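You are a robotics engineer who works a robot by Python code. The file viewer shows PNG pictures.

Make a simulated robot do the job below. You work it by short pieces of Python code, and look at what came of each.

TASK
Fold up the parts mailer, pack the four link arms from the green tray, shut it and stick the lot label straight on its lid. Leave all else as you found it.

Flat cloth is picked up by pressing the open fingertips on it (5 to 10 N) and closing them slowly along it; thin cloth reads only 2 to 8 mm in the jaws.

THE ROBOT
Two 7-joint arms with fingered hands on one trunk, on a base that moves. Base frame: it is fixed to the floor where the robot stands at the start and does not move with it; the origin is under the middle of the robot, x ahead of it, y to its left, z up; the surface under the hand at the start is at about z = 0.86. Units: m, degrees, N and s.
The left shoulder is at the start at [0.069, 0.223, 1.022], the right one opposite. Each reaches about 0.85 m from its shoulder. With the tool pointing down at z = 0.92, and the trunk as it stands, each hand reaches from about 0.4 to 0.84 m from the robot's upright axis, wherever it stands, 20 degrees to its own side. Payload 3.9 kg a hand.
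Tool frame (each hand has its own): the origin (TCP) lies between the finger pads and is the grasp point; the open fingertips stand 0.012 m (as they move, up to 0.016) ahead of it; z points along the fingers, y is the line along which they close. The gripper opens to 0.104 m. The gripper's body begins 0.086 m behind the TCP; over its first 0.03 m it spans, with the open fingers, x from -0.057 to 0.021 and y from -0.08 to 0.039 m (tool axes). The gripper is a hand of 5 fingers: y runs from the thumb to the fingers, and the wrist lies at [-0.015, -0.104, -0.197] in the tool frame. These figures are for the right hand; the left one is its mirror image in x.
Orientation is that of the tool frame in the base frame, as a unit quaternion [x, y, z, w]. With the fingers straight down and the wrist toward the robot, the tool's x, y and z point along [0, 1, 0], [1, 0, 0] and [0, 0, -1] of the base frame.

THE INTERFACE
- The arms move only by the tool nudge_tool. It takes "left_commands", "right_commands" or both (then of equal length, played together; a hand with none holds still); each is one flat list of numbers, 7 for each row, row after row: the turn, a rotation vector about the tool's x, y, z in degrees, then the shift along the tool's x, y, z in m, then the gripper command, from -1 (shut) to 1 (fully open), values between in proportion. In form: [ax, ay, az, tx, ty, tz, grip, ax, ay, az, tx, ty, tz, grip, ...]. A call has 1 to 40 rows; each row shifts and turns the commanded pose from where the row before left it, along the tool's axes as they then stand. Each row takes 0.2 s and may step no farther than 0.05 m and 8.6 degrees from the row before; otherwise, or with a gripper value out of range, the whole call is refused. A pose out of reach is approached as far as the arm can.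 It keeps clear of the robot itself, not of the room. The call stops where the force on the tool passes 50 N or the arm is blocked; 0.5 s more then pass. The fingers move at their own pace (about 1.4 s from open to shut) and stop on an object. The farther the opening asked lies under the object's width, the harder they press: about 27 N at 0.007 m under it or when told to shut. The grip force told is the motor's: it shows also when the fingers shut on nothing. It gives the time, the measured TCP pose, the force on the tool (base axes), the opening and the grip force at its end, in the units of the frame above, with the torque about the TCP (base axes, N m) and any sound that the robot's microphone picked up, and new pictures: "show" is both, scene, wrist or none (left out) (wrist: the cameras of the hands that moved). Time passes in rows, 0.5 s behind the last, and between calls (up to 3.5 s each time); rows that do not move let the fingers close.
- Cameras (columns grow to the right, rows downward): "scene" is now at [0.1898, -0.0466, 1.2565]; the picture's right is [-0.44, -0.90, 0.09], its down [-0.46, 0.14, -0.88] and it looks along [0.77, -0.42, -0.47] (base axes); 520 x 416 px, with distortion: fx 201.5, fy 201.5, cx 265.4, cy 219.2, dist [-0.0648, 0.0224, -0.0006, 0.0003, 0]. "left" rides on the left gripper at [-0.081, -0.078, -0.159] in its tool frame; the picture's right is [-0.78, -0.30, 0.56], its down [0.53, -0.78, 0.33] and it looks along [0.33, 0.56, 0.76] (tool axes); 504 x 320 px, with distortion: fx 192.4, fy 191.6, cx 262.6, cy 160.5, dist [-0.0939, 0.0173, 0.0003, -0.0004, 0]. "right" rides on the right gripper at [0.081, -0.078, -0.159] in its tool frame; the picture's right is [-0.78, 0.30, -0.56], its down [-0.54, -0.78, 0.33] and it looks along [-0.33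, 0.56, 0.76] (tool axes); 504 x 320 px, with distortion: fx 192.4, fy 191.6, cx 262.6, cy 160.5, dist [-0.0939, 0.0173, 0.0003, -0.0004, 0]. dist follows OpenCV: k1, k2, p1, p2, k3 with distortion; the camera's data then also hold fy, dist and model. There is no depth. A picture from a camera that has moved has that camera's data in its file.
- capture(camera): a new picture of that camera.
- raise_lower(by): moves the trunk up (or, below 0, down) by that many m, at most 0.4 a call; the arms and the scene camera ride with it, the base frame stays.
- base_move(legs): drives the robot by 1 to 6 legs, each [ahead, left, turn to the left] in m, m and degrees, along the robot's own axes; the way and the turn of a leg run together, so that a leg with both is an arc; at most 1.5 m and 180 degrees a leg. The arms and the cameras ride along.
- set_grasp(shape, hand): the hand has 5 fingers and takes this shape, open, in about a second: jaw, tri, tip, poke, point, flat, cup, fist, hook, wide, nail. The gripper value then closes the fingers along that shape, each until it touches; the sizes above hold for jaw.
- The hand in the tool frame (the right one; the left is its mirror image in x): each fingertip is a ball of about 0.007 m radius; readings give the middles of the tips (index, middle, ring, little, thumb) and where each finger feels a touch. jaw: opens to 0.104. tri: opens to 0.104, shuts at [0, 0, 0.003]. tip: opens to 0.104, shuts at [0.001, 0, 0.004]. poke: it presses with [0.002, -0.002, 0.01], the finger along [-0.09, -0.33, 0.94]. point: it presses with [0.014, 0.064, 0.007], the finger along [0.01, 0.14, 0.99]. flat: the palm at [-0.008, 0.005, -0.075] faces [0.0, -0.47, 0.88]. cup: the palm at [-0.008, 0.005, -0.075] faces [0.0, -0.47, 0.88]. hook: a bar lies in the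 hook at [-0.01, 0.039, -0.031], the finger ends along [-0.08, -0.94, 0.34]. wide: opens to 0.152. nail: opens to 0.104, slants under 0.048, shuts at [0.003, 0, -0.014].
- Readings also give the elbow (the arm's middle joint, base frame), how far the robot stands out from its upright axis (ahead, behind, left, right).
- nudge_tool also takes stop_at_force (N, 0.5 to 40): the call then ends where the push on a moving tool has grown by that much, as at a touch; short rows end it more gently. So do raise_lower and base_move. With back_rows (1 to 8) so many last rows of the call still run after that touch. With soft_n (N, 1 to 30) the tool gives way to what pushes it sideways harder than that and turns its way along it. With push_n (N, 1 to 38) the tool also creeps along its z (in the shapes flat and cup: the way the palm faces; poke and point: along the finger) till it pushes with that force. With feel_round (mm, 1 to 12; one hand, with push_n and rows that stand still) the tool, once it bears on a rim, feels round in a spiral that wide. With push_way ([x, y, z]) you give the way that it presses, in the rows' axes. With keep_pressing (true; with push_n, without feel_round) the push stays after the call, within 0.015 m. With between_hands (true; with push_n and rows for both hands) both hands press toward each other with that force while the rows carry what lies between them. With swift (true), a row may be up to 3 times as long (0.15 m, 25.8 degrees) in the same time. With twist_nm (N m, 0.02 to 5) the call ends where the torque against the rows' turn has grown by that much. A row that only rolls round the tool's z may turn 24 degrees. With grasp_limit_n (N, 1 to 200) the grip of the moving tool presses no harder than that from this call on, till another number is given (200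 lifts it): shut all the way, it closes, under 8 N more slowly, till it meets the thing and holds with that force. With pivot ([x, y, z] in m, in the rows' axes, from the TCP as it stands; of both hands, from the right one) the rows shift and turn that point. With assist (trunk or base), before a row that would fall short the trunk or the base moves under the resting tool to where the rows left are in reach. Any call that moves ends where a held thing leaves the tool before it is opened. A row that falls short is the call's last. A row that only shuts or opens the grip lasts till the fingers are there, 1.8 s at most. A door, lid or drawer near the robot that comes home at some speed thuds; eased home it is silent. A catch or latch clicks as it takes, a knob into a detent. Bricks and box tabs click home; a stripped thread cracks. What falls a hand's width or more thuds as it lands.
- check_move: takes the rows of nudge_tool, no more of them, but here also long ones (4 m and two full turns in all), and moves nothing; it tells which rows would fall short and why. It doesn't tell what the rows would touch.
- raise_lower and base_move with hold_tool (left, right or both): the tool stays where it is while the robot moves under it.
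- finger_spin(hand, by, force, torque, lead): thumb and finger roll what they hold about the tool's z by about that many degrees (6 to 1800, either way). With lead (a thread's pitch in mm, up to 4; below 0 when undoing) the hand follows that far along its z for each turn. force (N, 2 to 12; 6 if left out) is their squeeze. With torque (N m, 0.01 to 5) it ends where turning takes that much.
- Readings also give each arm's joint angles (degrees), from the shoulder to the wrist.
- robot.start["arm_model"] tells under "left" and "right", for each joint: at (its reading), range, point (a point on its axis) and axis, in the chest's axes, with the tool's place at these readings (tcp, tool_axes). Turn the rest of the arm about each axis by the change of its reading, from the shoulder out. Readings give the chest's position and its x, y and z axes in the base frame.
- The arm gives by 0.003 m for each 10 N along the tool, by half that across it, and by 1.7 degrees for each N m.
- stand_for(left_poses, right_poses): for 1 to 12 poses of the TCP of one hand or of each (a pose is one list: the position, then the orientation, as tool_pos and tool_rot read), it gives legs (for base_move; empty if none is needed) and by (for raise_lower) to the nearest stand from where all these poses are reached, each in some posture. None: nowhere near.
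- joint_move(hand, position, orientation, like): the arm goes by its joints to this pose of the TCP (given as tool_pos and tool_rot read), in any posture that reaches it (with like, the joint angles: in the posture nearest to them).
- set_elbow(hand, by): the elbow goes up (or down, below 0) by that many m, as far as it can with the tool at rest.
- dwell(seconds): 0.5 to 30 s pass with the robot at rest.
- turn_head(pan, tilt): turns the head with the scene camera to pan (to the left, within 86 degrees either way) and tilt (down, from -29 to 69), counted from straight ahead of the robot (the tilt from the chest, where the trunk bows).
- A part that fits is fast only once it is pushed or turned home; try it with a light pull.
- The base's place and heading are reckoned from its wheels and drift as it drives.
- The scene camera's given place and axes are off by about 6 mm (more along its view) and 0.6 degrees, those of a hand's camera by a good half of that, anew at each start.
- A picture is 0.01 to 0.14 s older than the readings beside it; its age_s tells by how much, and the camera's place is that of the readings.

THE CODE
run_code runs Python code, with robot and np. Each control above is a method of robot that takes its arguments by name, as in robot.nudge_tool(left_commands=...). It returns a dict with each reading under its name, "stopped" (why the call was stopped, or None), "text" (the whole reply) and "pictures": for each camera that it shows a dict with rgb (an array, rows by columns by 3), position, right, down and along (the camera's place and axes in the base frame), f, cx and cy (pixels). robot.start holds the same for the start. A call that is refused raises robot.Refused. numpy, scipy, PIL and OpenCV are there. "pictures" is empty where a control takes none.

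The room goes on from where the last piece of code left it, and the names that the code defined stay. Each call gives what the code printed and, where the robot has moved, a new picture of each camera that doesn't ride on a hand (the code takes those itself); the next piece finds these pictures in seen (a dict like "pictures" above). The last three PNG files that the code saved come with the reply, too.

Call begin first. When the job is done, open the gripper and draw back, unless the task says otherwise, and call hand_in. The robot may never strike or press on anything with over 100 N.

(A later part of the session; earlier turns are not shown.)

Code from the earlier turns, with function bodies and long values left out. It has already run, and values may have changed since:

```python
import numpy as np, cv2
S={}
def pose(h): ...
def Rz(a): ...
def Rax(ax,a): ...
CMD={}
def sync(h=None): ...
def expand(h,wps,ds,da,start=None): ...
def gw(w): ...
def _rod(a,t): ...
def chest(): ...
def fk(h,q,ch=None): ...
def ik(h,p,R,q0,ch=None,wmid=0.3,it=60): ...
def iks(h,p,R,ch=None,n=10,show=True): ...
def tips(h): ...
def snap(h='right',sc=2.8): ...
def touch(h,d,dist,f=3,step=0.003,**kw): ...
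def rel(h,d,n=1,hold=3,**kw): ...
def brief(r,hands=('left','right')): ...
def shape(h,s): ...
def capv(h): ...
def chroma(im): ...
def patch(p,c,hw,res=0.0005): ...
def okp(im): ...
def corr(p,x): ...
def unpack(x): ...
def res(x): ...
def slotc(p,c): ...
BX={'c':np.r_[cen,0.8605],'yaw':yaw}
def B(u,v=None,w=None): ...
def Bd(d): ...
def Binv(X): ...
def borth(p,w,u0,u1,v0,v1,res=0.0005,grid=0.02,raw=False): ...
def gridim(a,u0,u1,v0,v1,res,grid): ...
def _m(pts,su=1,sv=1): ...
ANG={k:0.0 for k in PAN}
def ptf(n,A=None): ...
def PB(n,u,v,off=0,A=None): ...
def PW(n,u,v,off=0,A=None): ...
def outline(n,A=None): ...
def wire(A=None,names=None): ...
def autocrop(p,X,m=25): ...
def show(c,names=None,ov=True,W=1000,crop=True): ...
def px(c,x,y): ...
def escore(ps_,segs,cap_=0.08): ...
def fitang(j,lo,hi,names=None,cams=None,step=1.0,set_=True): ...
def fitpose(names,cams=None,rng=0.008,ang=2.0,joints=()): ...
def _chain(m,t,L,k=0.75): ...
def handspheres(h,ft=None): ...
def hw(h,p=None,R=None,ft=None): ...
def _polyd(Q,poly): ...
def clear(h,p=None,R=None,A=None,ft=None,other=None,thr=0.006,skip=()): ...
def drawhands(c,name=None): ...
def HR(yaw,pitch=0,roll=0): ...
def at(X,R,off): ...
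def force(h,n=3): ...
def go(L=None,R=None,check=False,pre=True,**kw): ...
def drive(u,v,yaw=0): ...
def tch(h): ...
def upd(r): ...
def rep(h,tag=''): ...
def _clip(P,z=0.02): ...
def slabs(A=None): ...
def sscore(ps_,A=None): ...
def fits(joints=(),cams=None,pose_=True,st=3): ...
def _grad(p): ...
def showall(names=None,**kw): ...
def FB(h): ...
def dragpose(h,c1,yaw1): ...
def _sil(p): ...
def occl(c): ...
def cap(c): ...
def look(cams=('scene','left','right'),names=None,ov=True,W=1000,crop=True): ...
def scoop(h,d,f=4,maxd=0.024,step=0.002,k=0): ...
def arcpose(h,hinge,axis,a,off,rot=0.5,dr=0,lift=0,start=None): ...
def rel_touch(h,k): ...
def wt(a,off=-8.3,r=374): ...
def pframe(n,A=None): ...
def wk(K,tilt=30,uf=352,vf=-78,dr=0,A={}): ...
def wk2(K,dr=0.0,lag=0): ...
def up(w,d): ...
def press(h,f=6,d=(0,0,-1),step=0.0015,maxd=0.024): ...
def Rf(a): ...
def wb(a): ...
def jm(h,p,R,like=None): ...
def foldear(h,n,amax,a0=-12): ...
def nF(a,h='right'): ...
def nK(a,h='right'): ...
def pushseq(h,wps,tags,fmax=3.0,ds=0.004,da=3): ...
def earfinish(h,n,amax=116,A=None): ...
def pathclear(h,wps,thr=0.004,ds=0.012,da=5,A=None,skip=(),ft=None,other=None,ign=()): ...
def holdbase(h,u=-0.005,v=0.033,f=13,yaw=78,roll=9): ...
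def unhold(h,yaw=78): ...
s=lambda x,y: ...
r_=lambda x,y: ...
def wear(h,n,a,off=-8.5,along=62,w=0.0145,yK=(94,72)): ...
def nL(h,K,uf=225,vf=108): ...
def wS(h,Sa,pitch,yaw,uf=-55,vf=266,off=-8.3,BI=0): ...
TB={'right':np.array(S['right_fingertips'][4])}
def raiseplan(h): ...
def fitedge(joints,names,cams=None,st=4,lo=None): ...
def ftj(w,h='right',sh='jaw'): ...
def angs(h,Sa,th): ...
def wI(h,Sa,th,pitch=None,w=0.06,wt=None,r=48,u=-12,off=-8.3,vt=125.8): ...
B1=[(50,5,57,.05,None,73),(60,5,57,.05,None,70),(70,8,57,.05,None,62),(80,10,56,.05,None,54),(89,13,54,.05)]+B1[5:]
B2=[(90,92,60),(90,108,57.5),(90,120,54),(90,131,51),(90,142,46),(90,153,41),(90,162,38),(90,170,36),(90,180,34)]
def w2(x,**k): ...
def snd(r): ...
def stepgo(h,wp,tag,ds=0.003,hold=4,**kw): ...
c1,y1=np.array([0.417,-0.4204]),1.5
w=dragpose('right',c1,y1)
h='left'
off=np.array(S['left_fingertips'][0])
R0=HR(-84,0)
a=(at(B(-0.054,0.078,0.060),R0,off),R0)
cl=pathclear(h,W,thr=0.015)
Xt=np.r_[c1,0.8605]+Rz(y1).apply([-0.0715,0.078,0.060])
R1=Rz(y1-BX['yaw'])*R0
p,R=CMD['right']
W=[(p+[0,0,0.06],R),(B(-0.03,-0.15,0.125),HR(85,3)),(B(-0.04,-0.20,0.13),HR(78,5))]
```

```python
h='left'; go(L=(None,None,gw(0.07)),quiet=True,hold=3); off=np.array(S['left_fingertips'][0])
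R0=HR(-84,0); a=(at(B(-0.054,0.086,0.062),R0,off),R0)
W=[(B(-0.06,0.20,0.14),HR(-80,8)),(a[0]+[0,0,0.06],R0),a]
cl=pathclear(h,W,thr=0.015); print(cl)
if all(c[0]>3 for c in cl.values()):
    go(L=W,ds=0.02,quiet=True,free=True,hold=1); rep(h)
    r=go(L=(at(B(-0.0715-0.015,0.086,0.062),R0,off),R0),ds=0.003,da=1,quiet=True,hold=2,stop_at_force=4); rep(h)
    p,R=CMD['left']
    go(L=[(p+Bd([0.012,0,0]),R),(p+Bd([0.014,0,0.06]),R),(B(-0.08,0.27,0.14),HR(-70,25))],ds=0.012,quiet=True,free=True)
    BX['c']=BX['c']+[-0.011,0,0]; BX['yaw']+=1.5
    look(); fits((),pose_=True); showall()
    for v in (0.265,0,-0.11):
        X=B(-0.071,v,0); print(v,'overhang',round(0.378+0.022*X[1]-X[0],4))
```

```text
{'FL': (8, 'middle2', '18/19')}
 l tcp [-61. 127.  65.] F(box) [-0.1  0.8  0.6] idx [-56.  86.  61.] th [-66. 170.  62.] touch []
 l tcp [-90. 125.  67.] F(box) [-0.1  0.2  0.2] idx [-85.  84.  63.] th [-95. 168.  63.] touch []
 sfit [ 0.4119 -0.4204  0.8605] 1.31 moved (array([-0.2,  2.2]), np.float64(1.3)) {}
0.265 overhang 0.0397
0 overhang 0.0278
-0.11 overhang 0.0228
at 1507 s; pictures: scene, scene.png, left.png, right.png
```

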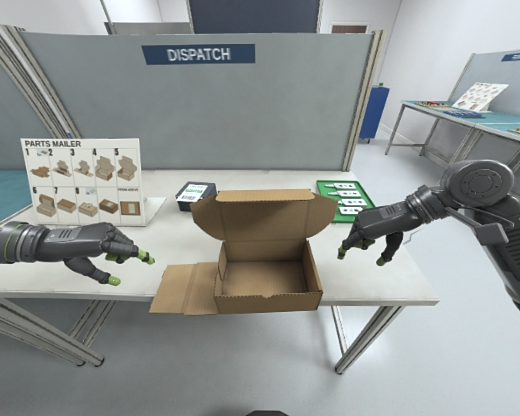

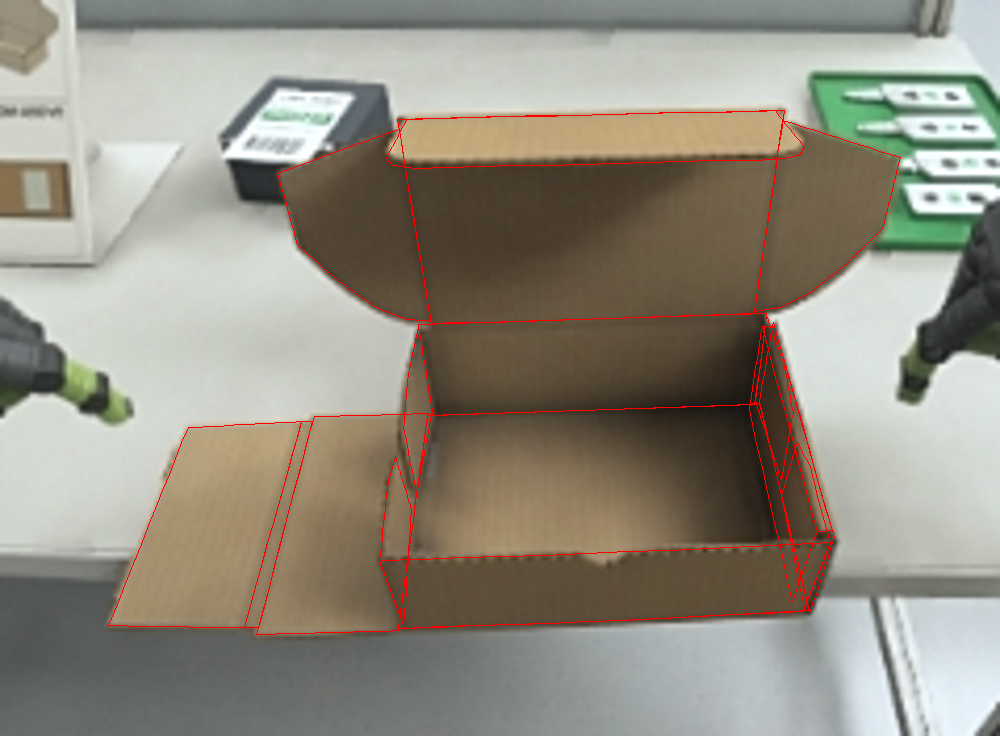

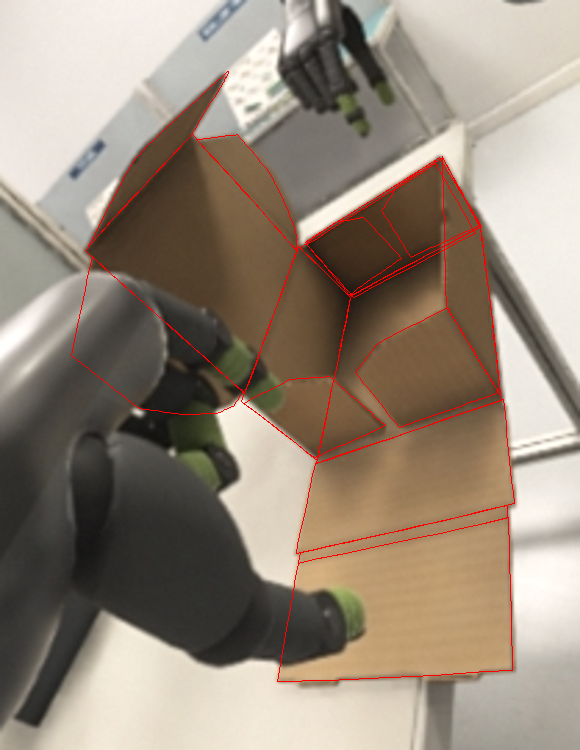

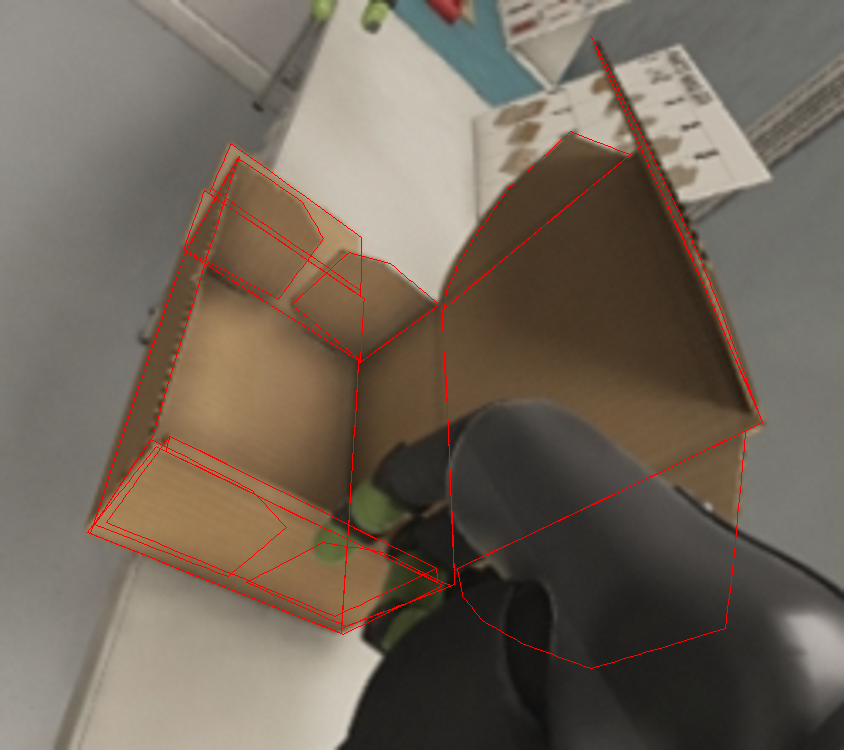

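```python
holdbase('right',u=0.0,v=0.042)
h='left'; go(L=(None,None,gw(0.045)),quiet=True,hold=3); TB['left']=np.array(S['left_fingertips'][4]); print(TB)
RP=raiseplan(h); q=S['left_joint angles']
for Sa,w in RP:
    q,e,mg,pts=ik(h,*w,q); print(Sa,clear(h,*w,A={'SL':Sa},thr=0.02),np.round(q),round(mg),round(e,4))
w0=wS(h,0,65,60,vf=265,off=-16); back=Bd([-np.cos(np.radians(60)),np.sin(np.radians(60)),0])
W=[(B(-0.09,0.31,0.10),HR(-65,40)),(w0[0]+0.045*back+[0,0,0.03],w0[1]),(w0[0]+0.045*back,w0[1]),w0]
print(pathclear(h,W,thr=0.015)); go(L=W+[w for a,w in RP],check=True)
```

```text
{'BR': (5, 'thumb2', '17/22'), 'IR': (5, 'thumb2', '17/22')}
 press right went 0.0030 F [-0.51  0.57 14.17] p(box) [ 0.0011 -0.0403  0.0136] [[0.0029, 0.0398, 0.0116], None, None, None, [0.0024, -0.0416, 0.0109]]
 r tcp [  1. -40.  14.] F(box) [-0.5  0.6 14.2] idx [10. -4. 10.] th [ -6. -77.  10.] touch ['i', 't']
{'right': array([-0.0003, -0.0301,  0.0024]), 'left': array([ 0.0003, -0.03  ,  0.0026])}
0 {'IL': '-2 thumb2'} [ -3.  16.  31. 108. 118. -78. -74.] 36 0.0
5 {'IL': '-1 thumb2'} [ -3.  18.  31. 110. 117. -77. -71.] 34 0.0
10 {'IL': '0 thumb2'} [ -3.  19.  31. 113. 115. -75. -67.] 31 0.0
16 {'IL': '0 thumb3'} [ -2.  21.  31. 116. 113. -73. -63.] 28 0.0
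24 {'IL': '0 thumb3'} [  1.  26.  27. 117. 113. -73. -58.] 27 0.0
34 {'IL': '0 thumb3'} [  7.  31.  22. 117. 112. -73. -52.] 27 0.0
45 {'IL': '0 thumb3'} [ 14.  36.  15. 116. 111. -73. -47.] 28 0.0
56 {'IL': '0 thumb3'} [ 22.  40.   8. 116. 111. -73. -43.] 28 0.0
67 {'IL': '0 thumb3'} [ 28.  43.  -0. 118. 109. -71. -38.] 26 0.0
78 {'IL': '0 thumb3'} [ 35.  45.  -9. 120. 105. -67. -31.] 24 0.0
86 {'IL': '0 thumb3'} [ 41.  46. -16. 120. 102. -65. -27.] 24 0.0
92 {'IL': '0 thumb3'} [ 46.  47. -22. 121. 100. -64. -23.] 23 0.0
{'IL': (4, 'thumb2', '18/19')}
CHECK: every row is in reach
at 1518 s; pictures: scene
```

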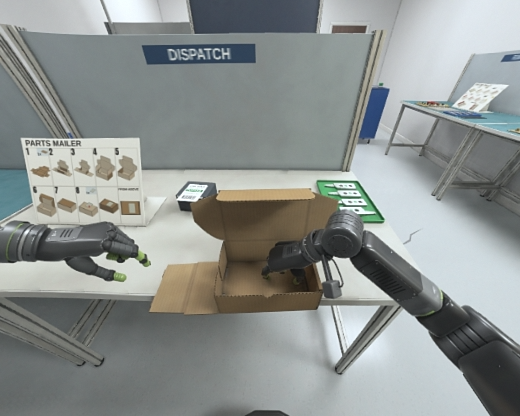

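```python
go(L=W[:3],ds=0.025,quiet=True,free=True,hold=1); rep(h)
r=go(L=w0,ds=0.005,quiet=True,stop_at_force=3); rep(h)
if not r['stopped']:
    sub=RP[:6]
    ok=pushseq(h,[w for a,w in sub],[a for a,w in sub],fmax=3.5,ds=0.005)
    rep('right')
    look(); ANG.update(SL=28,BL=6,IL=5); fitedge(('SL','BL'),['SL','IL'],st=3); showall(['SL','BL','IL','F','K'])
```

```text
l tcp [-74. 295.  11.] F(box) [ 0.3 -0.3  0.1] idx [-65. 282.  36.] th [-79. 304. -18.] touch []
 l tcp [-49. 254.  15.] F(box) [ 0.3  0.3 -1.1] idx [-41. 241.  41.] th [-54. 262. -14.] touch []
0 l tcp [-50. 254.  23.] F(box) [ 0.1  0.3 -0.2] idx [-41. 241.  48.] th [-55. 263.  -6.] touch []
5 l tcp [-49. 253.  36.] F(box) [ 0.1 -0.1  0.2] idx [-40. 240.  61.] th [-55. 263.   7.] touch ['t']
10 l tcp [-49. 251.  48.] F(box) [-0.1  0.  -0.5] idx [-39. 237.  72.] th [-55. 262.  20.] touch ['t']
16 l tcp [-49. 246.  63.] F(box) [-0.1  0.2 -0.8] idx [-39. 231.  87.] th [-55. 258.  36.] touch ['t']
24 l tcp [-42. 236.  79.] F(box) [-0.5  0.1 -0.9] idx [-33. 219. 102.] th [-49. 248.  53.] touch ['t']
34 l tcp [-33. 222.  99.] F(box) [-0.3  0.7 -1. ] idx [-24. 203. 121.] th [-40. 237.  73.] touch ['t']
 r tcp [  1. -40.  13.] F(box) [-0.3  1.3 13.5] idx [11. -2. 10.] th [ -6. -76.  10.] touch ['i', 't']
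 efit {'SL': 29.2, 'BL': 9.8} score 0.72
at 1532 s; pictures: scene, scene.png, left.png, right.png
```

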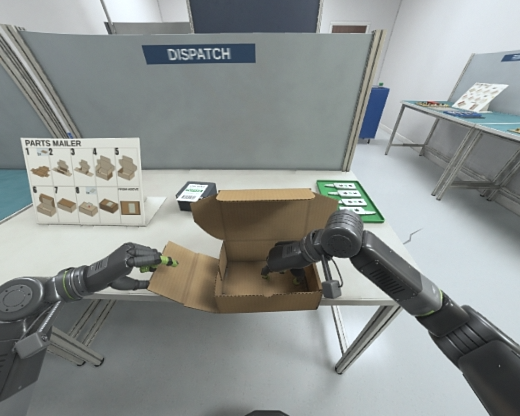

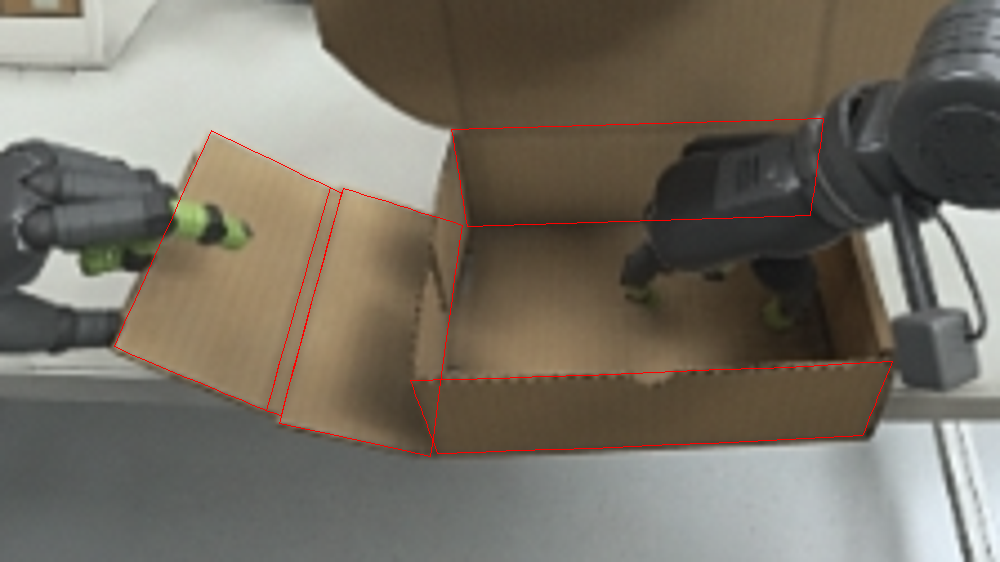

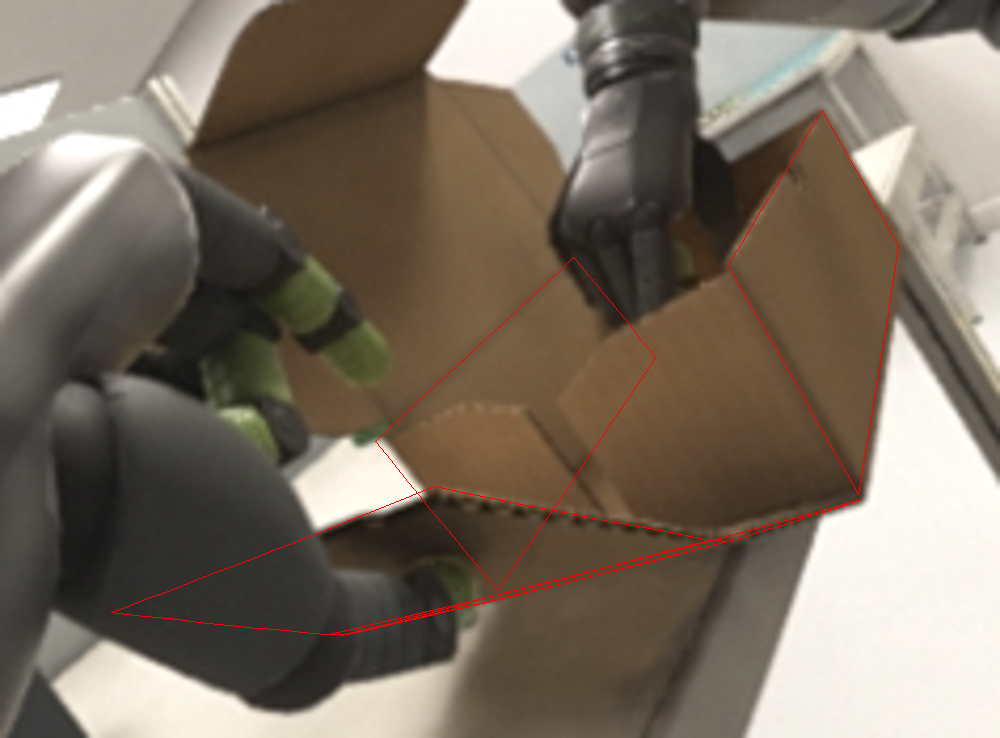

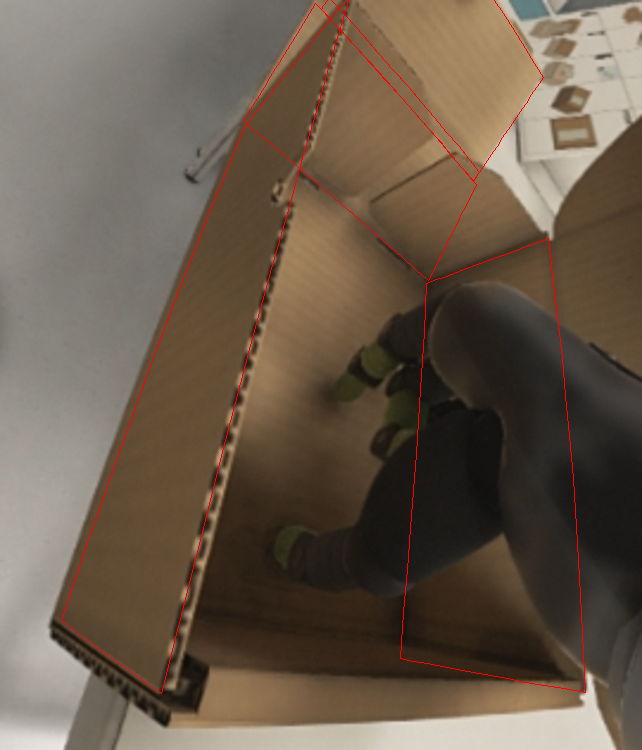

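```python
sub=RP[6:]
ok=pushseq(h,[w for a,w in sub],[a for a,w in sub],fmax=3.5,ds=0.005)
if ok:
    d=dict(RP)
    go(L=[d[78],d[67],d[56]],ds=0.008,da=4,quiet=True,hold=2); rep(h)
    go(L=[(d[56][0]+Bd([0,0.035,0.04]),d[56][1]),(B(-0.02,0.30,0.19),HR(-85,50))],ds=0.015,quiet=True,free=True)
    shape('left','jaw'); go(L=(None,None,gw(0.05)),quiet=True,hold=4)
rep('right')
look(); ANG.update(SL=57,BL=3,IL=3); fitedge(('SL','BL'),['SL','IL'],st=3); fits((),pose_=True); showall()
```

```text
45 l tcp [-27. 202. 118.] F(box) [-0.3  1.  -1. ] idx [-19. 181. 138.] th [-32. 218.  92.] touch ['t']
56 l tcp [-28. 178. 134.] F(box) [ 0.3  1.1 -0.2] idx [-22. 155. 152.] th [-33. 197. 109.] touch ['t']
67 l tcp [-28. 155. 143.] F(box) [ 0.2  0.8 -0.6] idx [-22. 131. 160.] th [-32. 175. 120.] touch ['t']
78 l tcp [-27. 129. 151.] F(box) [-0.4  0.8 -0.4] idx [-20. 104. 166.] th [-32. 151. 130.] touch ['t']
86 l tcp [-26. 110. 153.] F(box) [-0.1  1.1 -0.5] idx [-19.  84. 167.] th [-31. 133. 133.] touch ['t']
92 l tcp [-26.  96. 155.] F(box) [0.3 0.2 0.1] idx [-19.  70. 167.] th [-30. 120. 136.] touch ['t']
 l tcp [-27. 178. 133.] F(box) [-0.4  0.5 -0. ] idx [-20. 155. 152.] th [-32. 196. 110.] touch []
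 r tcp [  1. -40.  13.] F(box) [-0.6  1.3 13.6] idx [11. -2.  9.] th [ -5. -77.  11.] touch ['i', 't']
 efit {'SL': 55.0, 'BL': 1.8} score 0.87
 sfit [ 0.4112 -0.421   0.8605] 1.45 moved (array([-0.7, -0.7]), np.float64(0.14)) {}
at 1552 s; pictures: scene, scene.png, left.png, right.png
```

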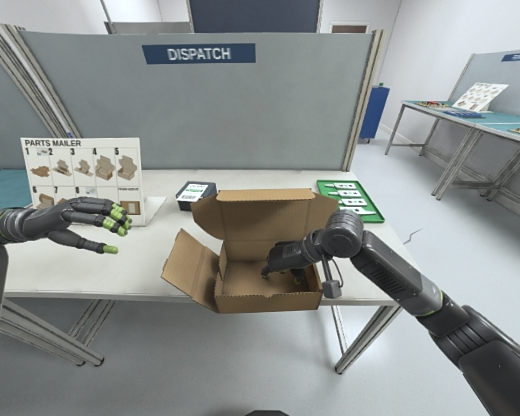

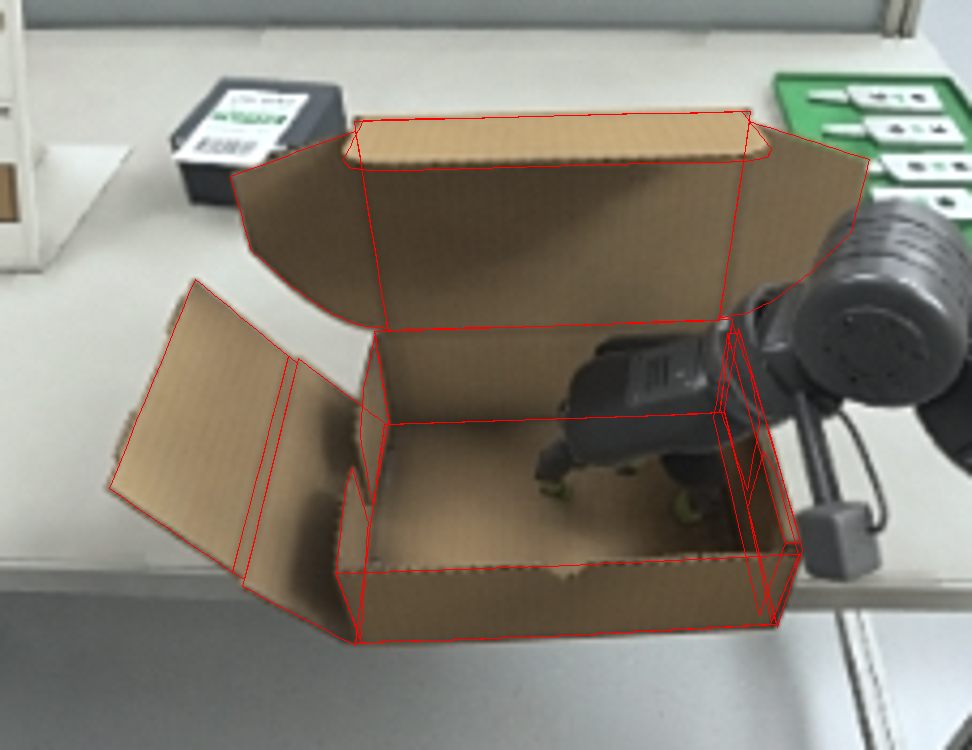

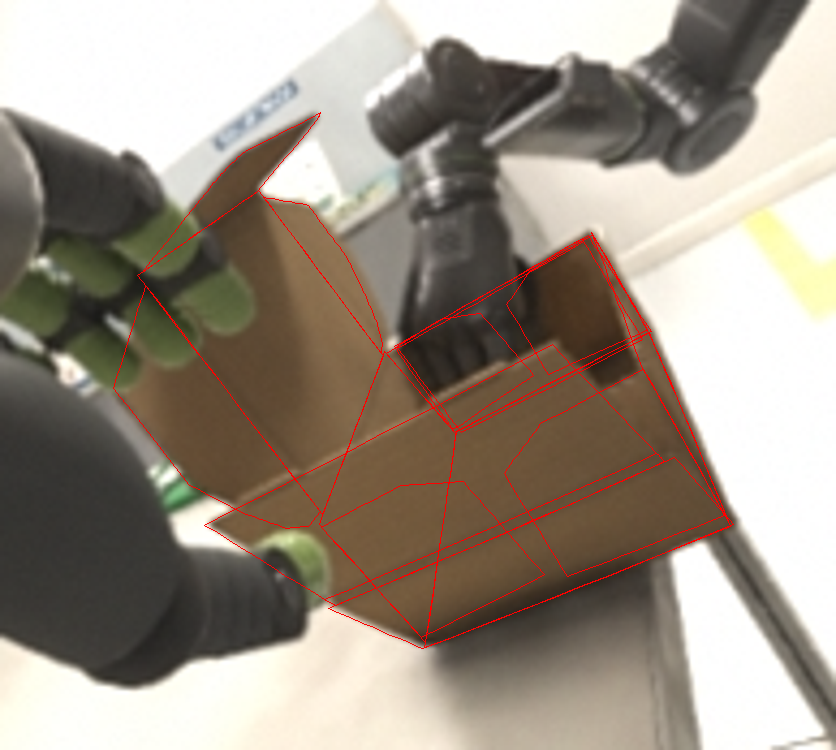

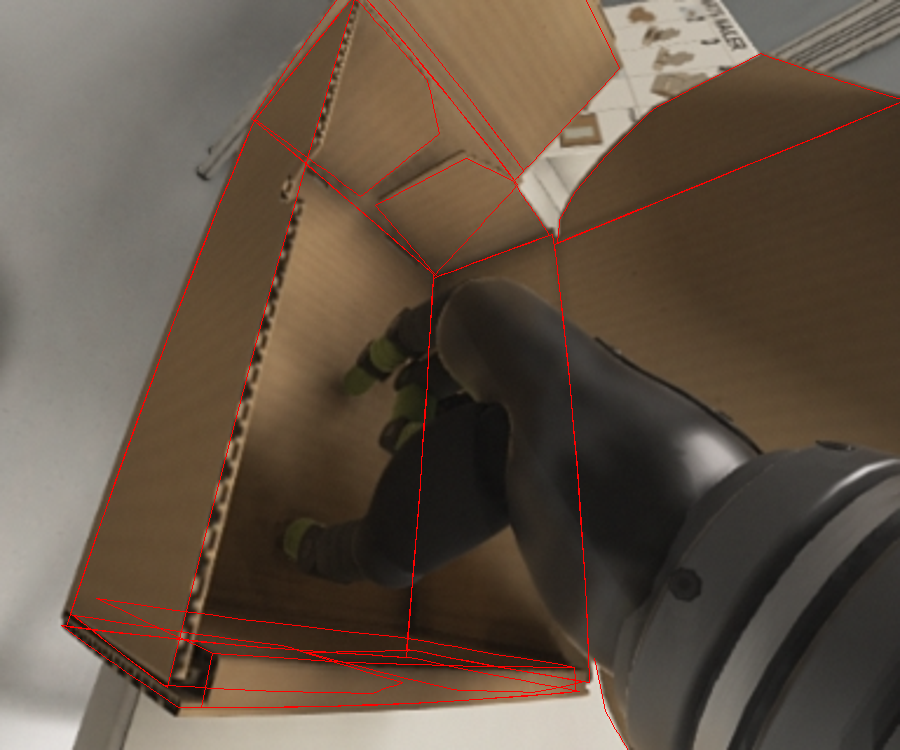

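```python
h='left'
w0=wI(h,*B1[0])[0]
W=[(w0[0]+Bd([0,0.04,0.02]),w0[1]),(w0[0]+Bd([0,0.012,0]),w0[1])]
cl=pathclear(h,W,thr=0.025); print(cl)
go(L=W+[wI(h,*x)[0] for x in B1]+[w2(x)[0] for x in B2],check=True)
if all(c[0]>3 for c in cl.values()):
    go(L=W,ds=0.015,quiet=True,free=True)
    ok=pushseq(h,[wI(h,*x)[0] for x in B1],[x[:2] for x in B1],fmax=5,ds=0.005)
    rep('right'); ANG.update(angs(h,90,78))
    look(); fitedge(('BL','IL'),['SL','BL','IL'],st=5); showall(['SL','BL','IL','F','K'])
```

```text
{'IL': (22, 'middle3', '9/10')}
CHECK: every row is in reach
(50, 5) l tcp [-12. 243. 100.] F(box) [-0.1 -0.1 -0. ] idx [-18. 222. 125.] th [-12. 258.  72.] touch []
(60, 5) l tcp [-11. 219. 113.] F(box) [0.  0.2 0.5] idx [-17. 198. 138.] th [-11. 234.  85.] touch []
(70, 8) l tcp [-13. 189. 118.] F(box) [0.1 0.4 0. ] idx [-18. 168. 143.] th [-13. 204.  90.] touch []
(80, 10) l tcp [-12. 163. 117.] F(box) [0.1 0.8 0.4] idx [-18. 142. 141.] th [-13. 178.  89.] touch ['i']
(89, 13) l tcp [-12. 138. 113.] F(box) [0.1 1.  0.2] idx [-18. 116. 137.] th [-12. 154.  86.] touch ['i']
(90, 26) l tcp [-13. 129. 113.] F(box) [0.3 2.1 0. ] idx [-18. 102. 136.] th [-12. 149.  84.] touch ['i']
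(90, 40) l tcp [-12. 118. 109.] F(box) [-0.2  1.7  1.6] idx [-18.  89. 134.] th [-12. 141.  81.] touch ['i']
(90, 54) l tcp [-13. 111. 101.] F(box) [-0.5  1.9  1.9] idx [-19.  80. 123.] th [-13. 138.  73.] touch ['m']
(90, 68) l tcp [-12. 104.  91.] F(box) [0.4 1.2 1.5] idx [-18.  71. 113.] th [-12. 134.  63.] touch ['m']
(90, 80) l tcp [-12. 101.  86.] F(box) [-0.2  0.1  1.9] idx [-19.  65. 104.] th [-13. 133.  60.] touch ['m']
 r tcp [  2. -40.  13.] F(box) [-0.5  1.6 13.7] idx [11. -2. 10.] th [ -5. -77.  11.] touch ['i', 't']
 efit {'BL': 41.1, 'IL': 35.9} score 1.11
at 1570 s; pictures: scene, scene.png, left.png, right.png
```

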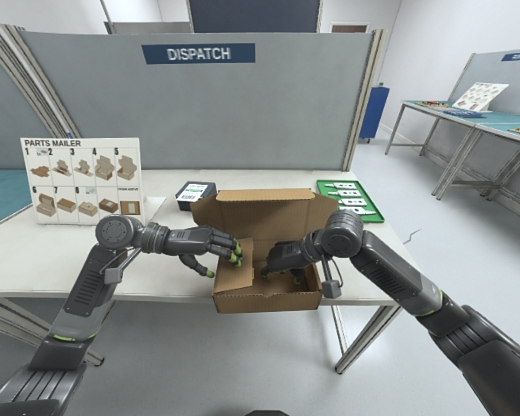

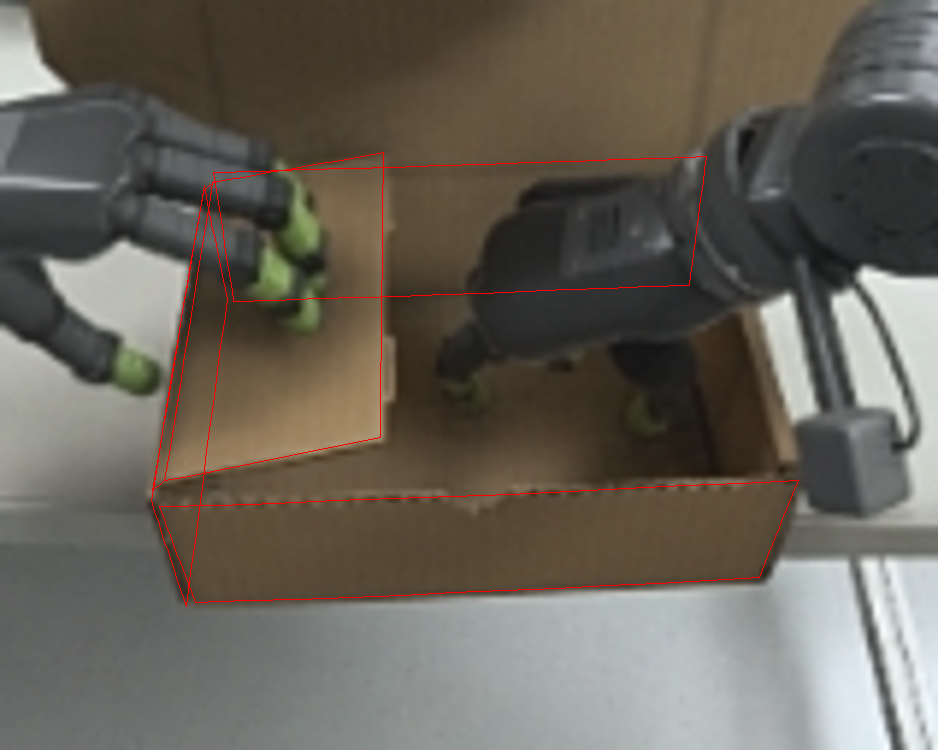

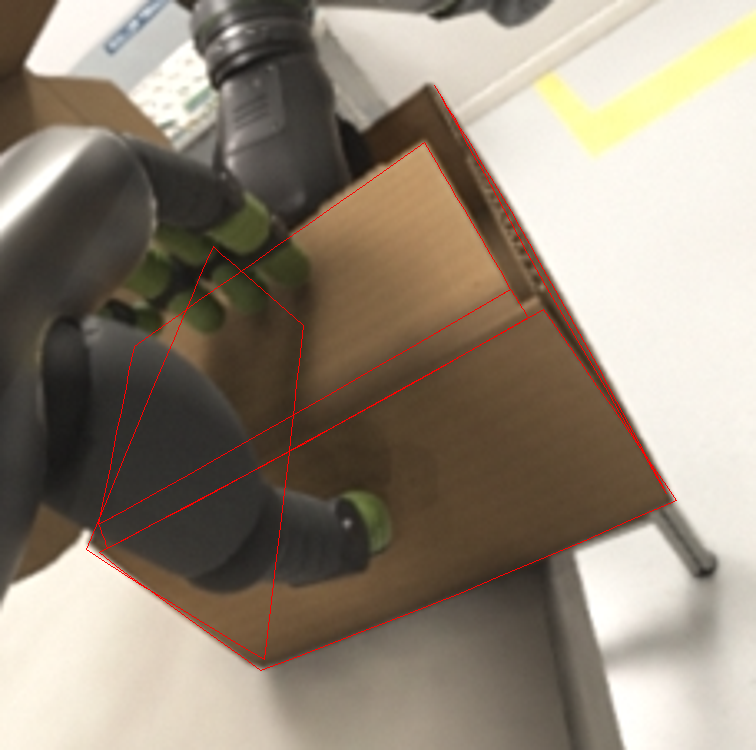

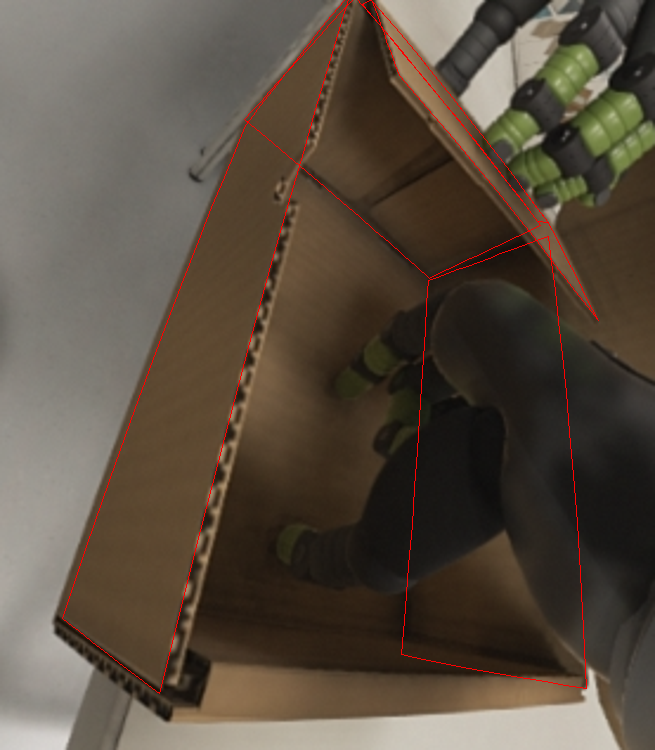

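```python
ok=pushseq(h,[w2(x)[0] for x in B2[:4]],[x[:2] for x in B2[:4]],fmax=6,ds=0.004)
if ok:
    for x in [(90,142,47),(90,153,43),(90,162,41)]:
        stepgo(h,w2(x,vt=125)[0],x)
        if np.linalg.norm(FB(h))>9: ok=False; break
rep('right'); ANG.update(angs(h,90,160))
look(); showall(['SL','BL','IL','F','K'])
```

```text
(90, 92) l tcp [-12.  96.  82.] F(box) [0.1 1.8 0.7] idx [-18.  63.  95.] th [-12. 127.  62.] touch ['m']
(90, 108) l tcp [-12.  93.  73.] F(box) [-0.1  0.3  1.4] idx [-19.  60.  80.] th [-12. 126.  58.] touch ['m']
(90, 120) l tcp [-12.  95.  67.] F(box) [-0.   1.3  2.4] idx [-17.  65.  69.] th [-12. 123.  58.] touch ['i', 'm', 't']
(90, 131) l tcp [-13.  96.  60.] F(box) [-0.2  0.   2.3] idx [-19.  67.  60.] th [-12. 125.  53.] touch ['i', 'm', 'r']
(90, 142, 47) l tcp [-12.  98.  55.] F(box) [ 0.5 -0.4  2.2] idx [-18.  72.  53.] th [-13. 123.  50.] touch ['i', 'm', 'r', 't']
    w 0.0356 gf 1.1 [] None
(90, 153, 43) l tcp [-12. 102.  49.] F(box) [-0.3  2.4  3.6] idx [-17.  82.  45.] th [-12. 123.  46.] touch ['i', 'r', 't']
    w 0.0282 gf 1.0 [] None
(90, 162, 41) l tcp [-12. 103.  44.] F(box) [-0.7  1.9  3.5] idx [-17.  85.  38.] th [-12. 121.  44.] touch ['i', 'r', 't']
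    w 0.0248 gf 7.2 [] None
 r tcp [  0. -40.  14.] F(box) [ 0.6  0.3 13.3] idx [ 9. -3. 11.] th [ -5. -79.  11.] touch ['i', 't']
at 1581 s; pictures: scene, scene.png, left.png, right.png
```

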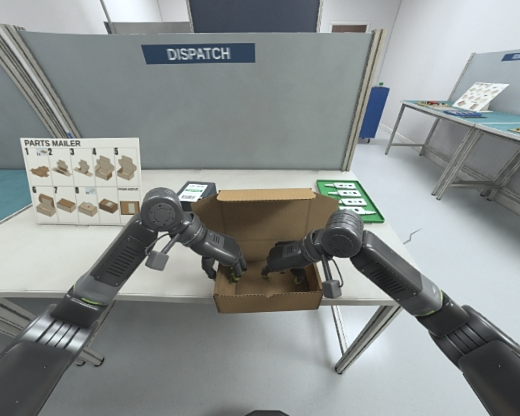

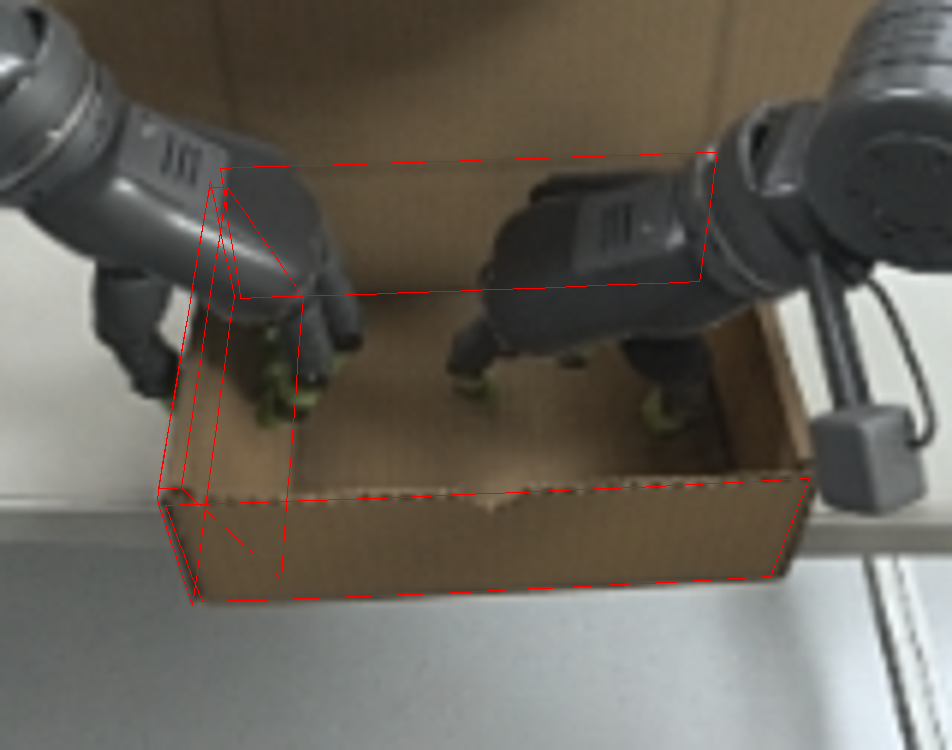

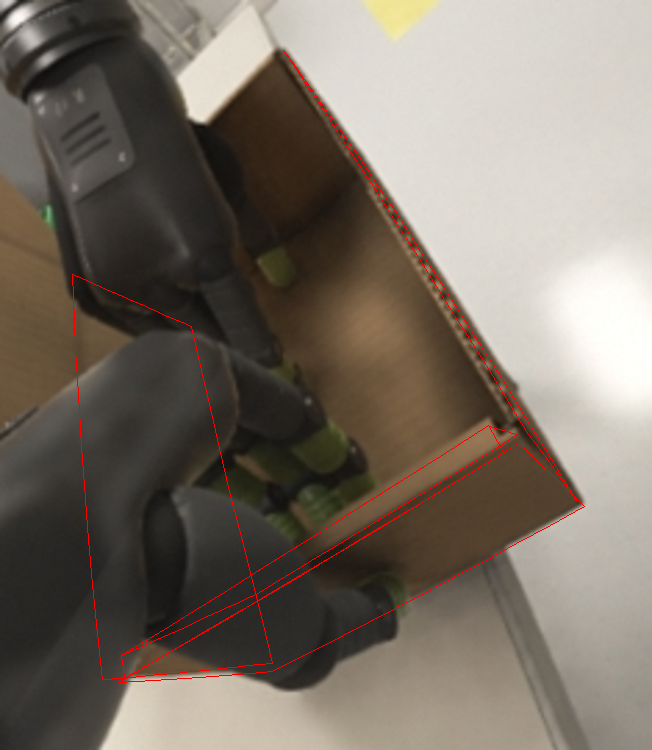

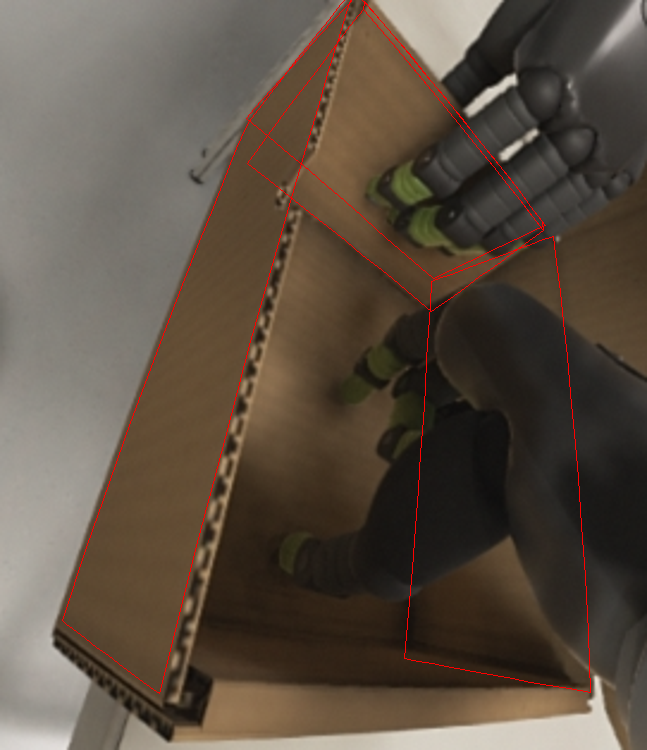

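```python
r=stepgo(h,(B(-0.012,0.106,0.0435),HR(-90,2),-1),'squeeze',hold=6,grasp_limit_n=200)
for pi,v,w in ((5,0.108,0.0435),(8,0.1095,0.0435),(11,0.111,0.0435),(14,0.1115,0.0435)):
    r=stepgo(h,(B(-0.012,v,w),HR(-90,pi),-1),pi,hold=5)
    if S['left_gripper_width']<0.0112 or snd(r) or np.linalg.norm(FB(h))>9: break
print('---')
if S['left_gripper_width']<0.0125:
    for pi,v,w in ((5,0.111,0.043),(0,0.111,0.0425)):
        r=stepgo(h,(B(-0.012,v,w),HR(-90,pi),-1),pi,hold=4)
    r=stepgo(h,(None,None,gw(0.016)),'open16',hold=5)
    r=stepgo(h,(None,None,gw(0.03)),'open30',hold=5)
rep('right'); ANG.update(SL=90.5,BL=90,IL=89.5)
look(); fits((),pose_=True); showall(['SL','BL','IL','F','K'])
```

```text
squeeze l tcp [-11. 107.  45.] F(box) [0.4 5.3 2.4] idx [-18.  93.  43.] th [-11. 122.  43.] touch ['i', 'm', 'r', 't']
    w 0.0187 gf 26.7 [] None
5 l tcp [-12. 110.  45.] F(box) [-0.8  5.3  2.5] idx [-18.  96.  44.] th [-11. 122.  42.] touch ['i', 'm', 'r', 't']
    w 0.0176 gf 27.4 [] None
8 l tcp [-12. 111.  43.] F(box) [-0.4  6.6  1. ] idx [-18. 100.  43.] th [-12. 122.  41.] touch ['i', 'm', 'r', 't']
    w 0.0164 gf 26.8 [] None
11 l tcp [-12. 110.  44.] F(box) [-1.2  2.5  0.5] idx [-17. 100.  44.] th [-12. 118.  41.] touch ['i', 'm', 'r', 'l', 't']
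    w 0.0124 gf 27.0 [] None
14 l tcp [-12. 111.  44.] F(box) [-0.9  1.2 -0.1] idx [-17. 100.  44.] th [-12. 118.  41.] touch ['i', 'm', 'r', 'l', 't']
    w 0.0120 gf 26.9 [] None
---
5 l tcp [-12. 110.  44.] F(box) [-0.6  0.1  0.3] idx [-18. 100.  42.] th [-12. 119.  42.] touch ['i', 'm', 'r', 'l', 't']
    w 0.0099 gf 26.9 [] None
0 l tcp [-11. 110.  44.] F(box) [-1.2  0.2  3.6] idx [-17. 101.  42.] th [-12. 119.  42.] touch ['i', 'm', 'r', 'l', 't']
    w 0.0092 gf 27.2 [] None
open16 l tcp [-11. 112.  43.] F(box) [-0.3 -0.3  0.6] idx [-17. 100.  40.] th [-11. 124.  42.] touch ['i', 'm']
    w 0.0175 gf 0.0 ['heard: click, click'] None
open30 l tcp [-12. 111.  44.] F(box) [ 0.1 -0.2  0.1] idx [-19.  89.  40.] th [-12. 135.  41.] touch []
    w 0.0297 gf 0.0 [] None
 r tcp [  1. -41.  13.] F(box) [-0.1 -1.3 13.5] idx [11. -3. 10.] th [ -5. -82.  10.] touch ['i', 't']
 sfit [ 0.4131 -0.4258  0.8605] 1.52 moved (array([ 1.8, -4.8]), np.float64(0.07)) {}
at 1597 s; pictures: scene, scene.png, left.png, right.png
```

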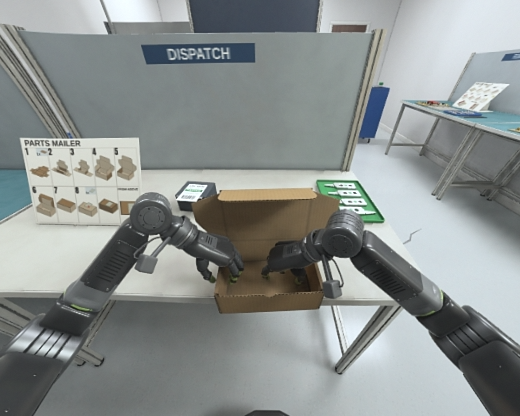

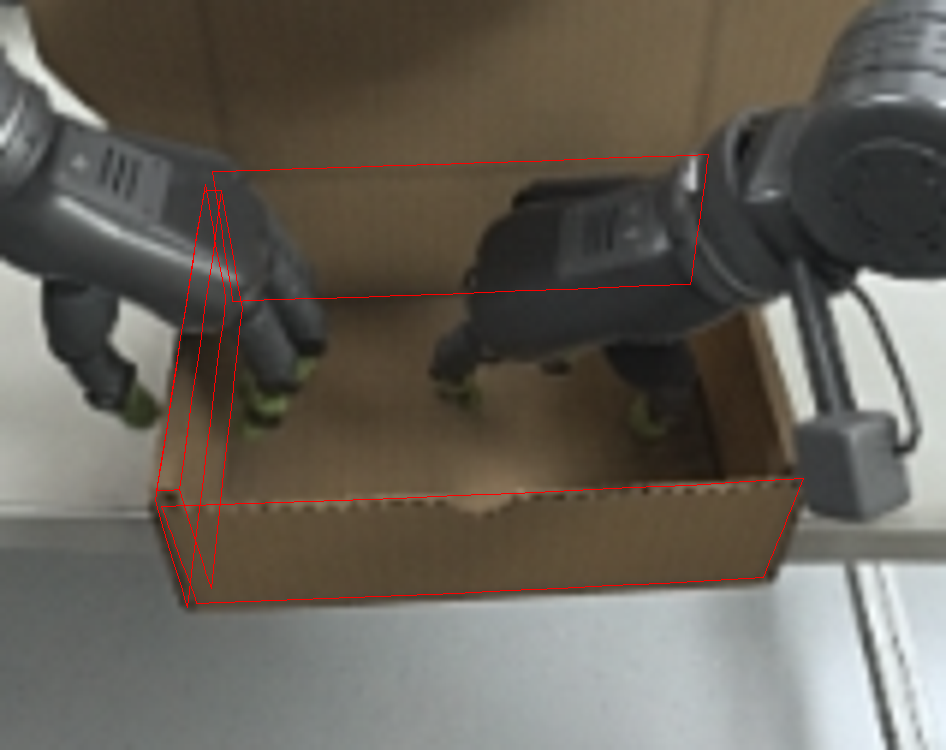

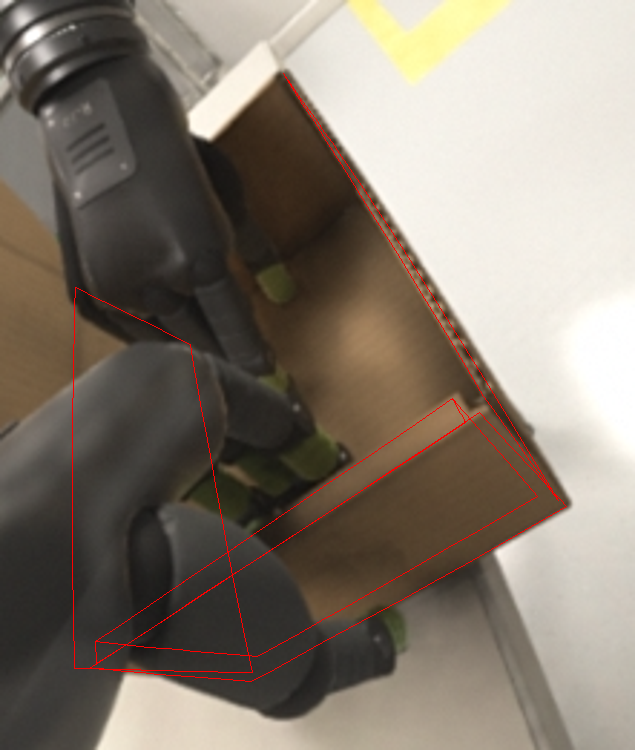

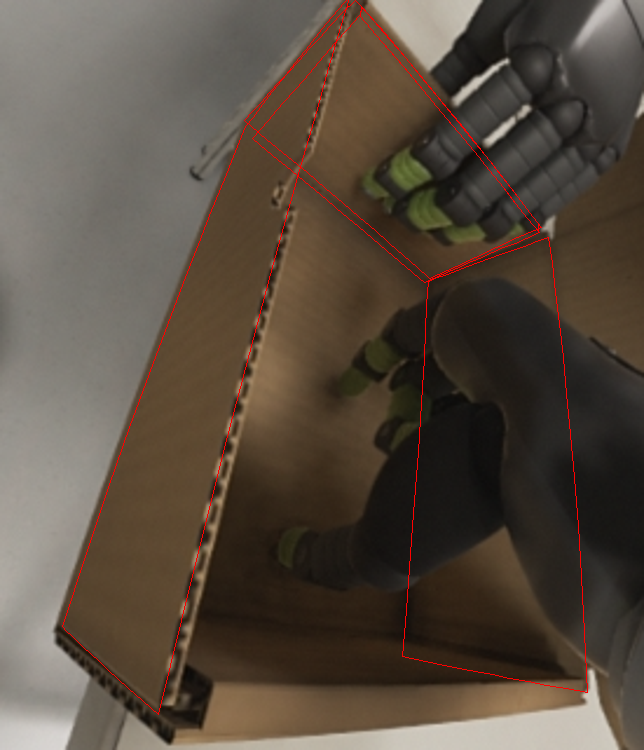

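```python
p=Binv(CMD['right'][0])
W=[(B(p[0],-0.040,0.027),None),(B(p[0]-0.012,-0.040,0.06),HR(80,0,-10)),(B(-0.02,-0.045,0.108),HR(84,0,-10)),(B(-0.02,-0.113,0.112),HR(90,0,-4))]
print(pathclear('right',W,thr=0.008,ign=('base','table')))
go(R=W,ds=0.012,quiet=True,free=True)
go(R=(None,None,gw(0.04)),quiet=True,hold=2)
look(); fits((),pose_=True)
W=[(B(-0.012,-0.113,0.10),HR(90,0,0)),(B(-0.012,-0.113,0.06),HR(90,0,0))]
print(pathclear('right',W,thr=0.012))
go(R=W,L=(B(-0.012,0.113,0.05),HR(-90,0,0)),ds=0.008,quiet=True,free=True,hold=1); rep('right'); rep('left')
go(R=(None,None,gw(0.002)),L=(None,None,gw(0.002)),quiet=True,hold=8,grasp_limit_n=8); rep('right'); rep('left')
print(S['left_gripper_width'],S['right_gripper_width'],S['left_finger_force'],S['right_finger_force'])
c1,y1=np.array([0.49,-0.425]),-1.3
go(R=dragpose('right',c1,y1),L=dragpose('left',c1,y1),check=True)
```

```text
{}
 r err [ 0.017   0.075  -0.0915] 13.0deg
t=1597.5 stopped=stopped in row 3 (right hand): the held thing left the tool; the commanded pose is now the measured one
 r p=[ 0.4131 -0.4643  0.881 ] F=[-0.1  0.6  0.9] w=0.0696 gf=0.0 q=[ 57.  29. -47. 112.  68. -82. -20.]
 sfit [ 0.4118 -0.4249  0.8605] 1.6 moved (array([-1.2,  0.9]), np.float64(0.08)) {}
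{'FR': (-7, 'thumb3', '5/14'), 'BR': (-10, 'thumb2', '4/14'), 'IR': (-10, 'thumb2', '3/14'), 'SR': (-9, 'thumb2', '4/14'), 'KR': (12, 'thumb3', '5/14')}
 l err [-0.0007 -0.0087  0.004 ] 1.5deg
 r err [-0.0015  0.007   0.0227] 1.6deg
 r tcp [ -13. -106.   83.] F(box) [ 1.2 20.6 40.5] idx [-13. -80.  79.] th [ -13. -124.   82.] touch ['t']
 l tcp [-13. 104.  54.] F(box) [  1.7 -26.3   1.2] idx [-19.  81.  50.] th [-12. 128.  51.] touch ['i', 'm', 'r']
 r err [ 0.0001 -0.0024 -0.0095] 0.7deg
 r tcp [ -13. -111.   64.] F(box) [0.2 6.4 8.4] idx [ -14. -102.   59.] th [ -13. -112.   62.] touch ['t']
 l tcp [-12. 111.  51.] F(box) [-0.4 -8.  -0. ] idx [-19.  82.  47.] th [-13. 110.  53.] touch ['i', 'm', 'r', 'l']
0.0249 0.0 8.0 8.0
CHECK: every row is in reach
at 1611 s; pictures: scene, scene.png, left.png, right.png
```

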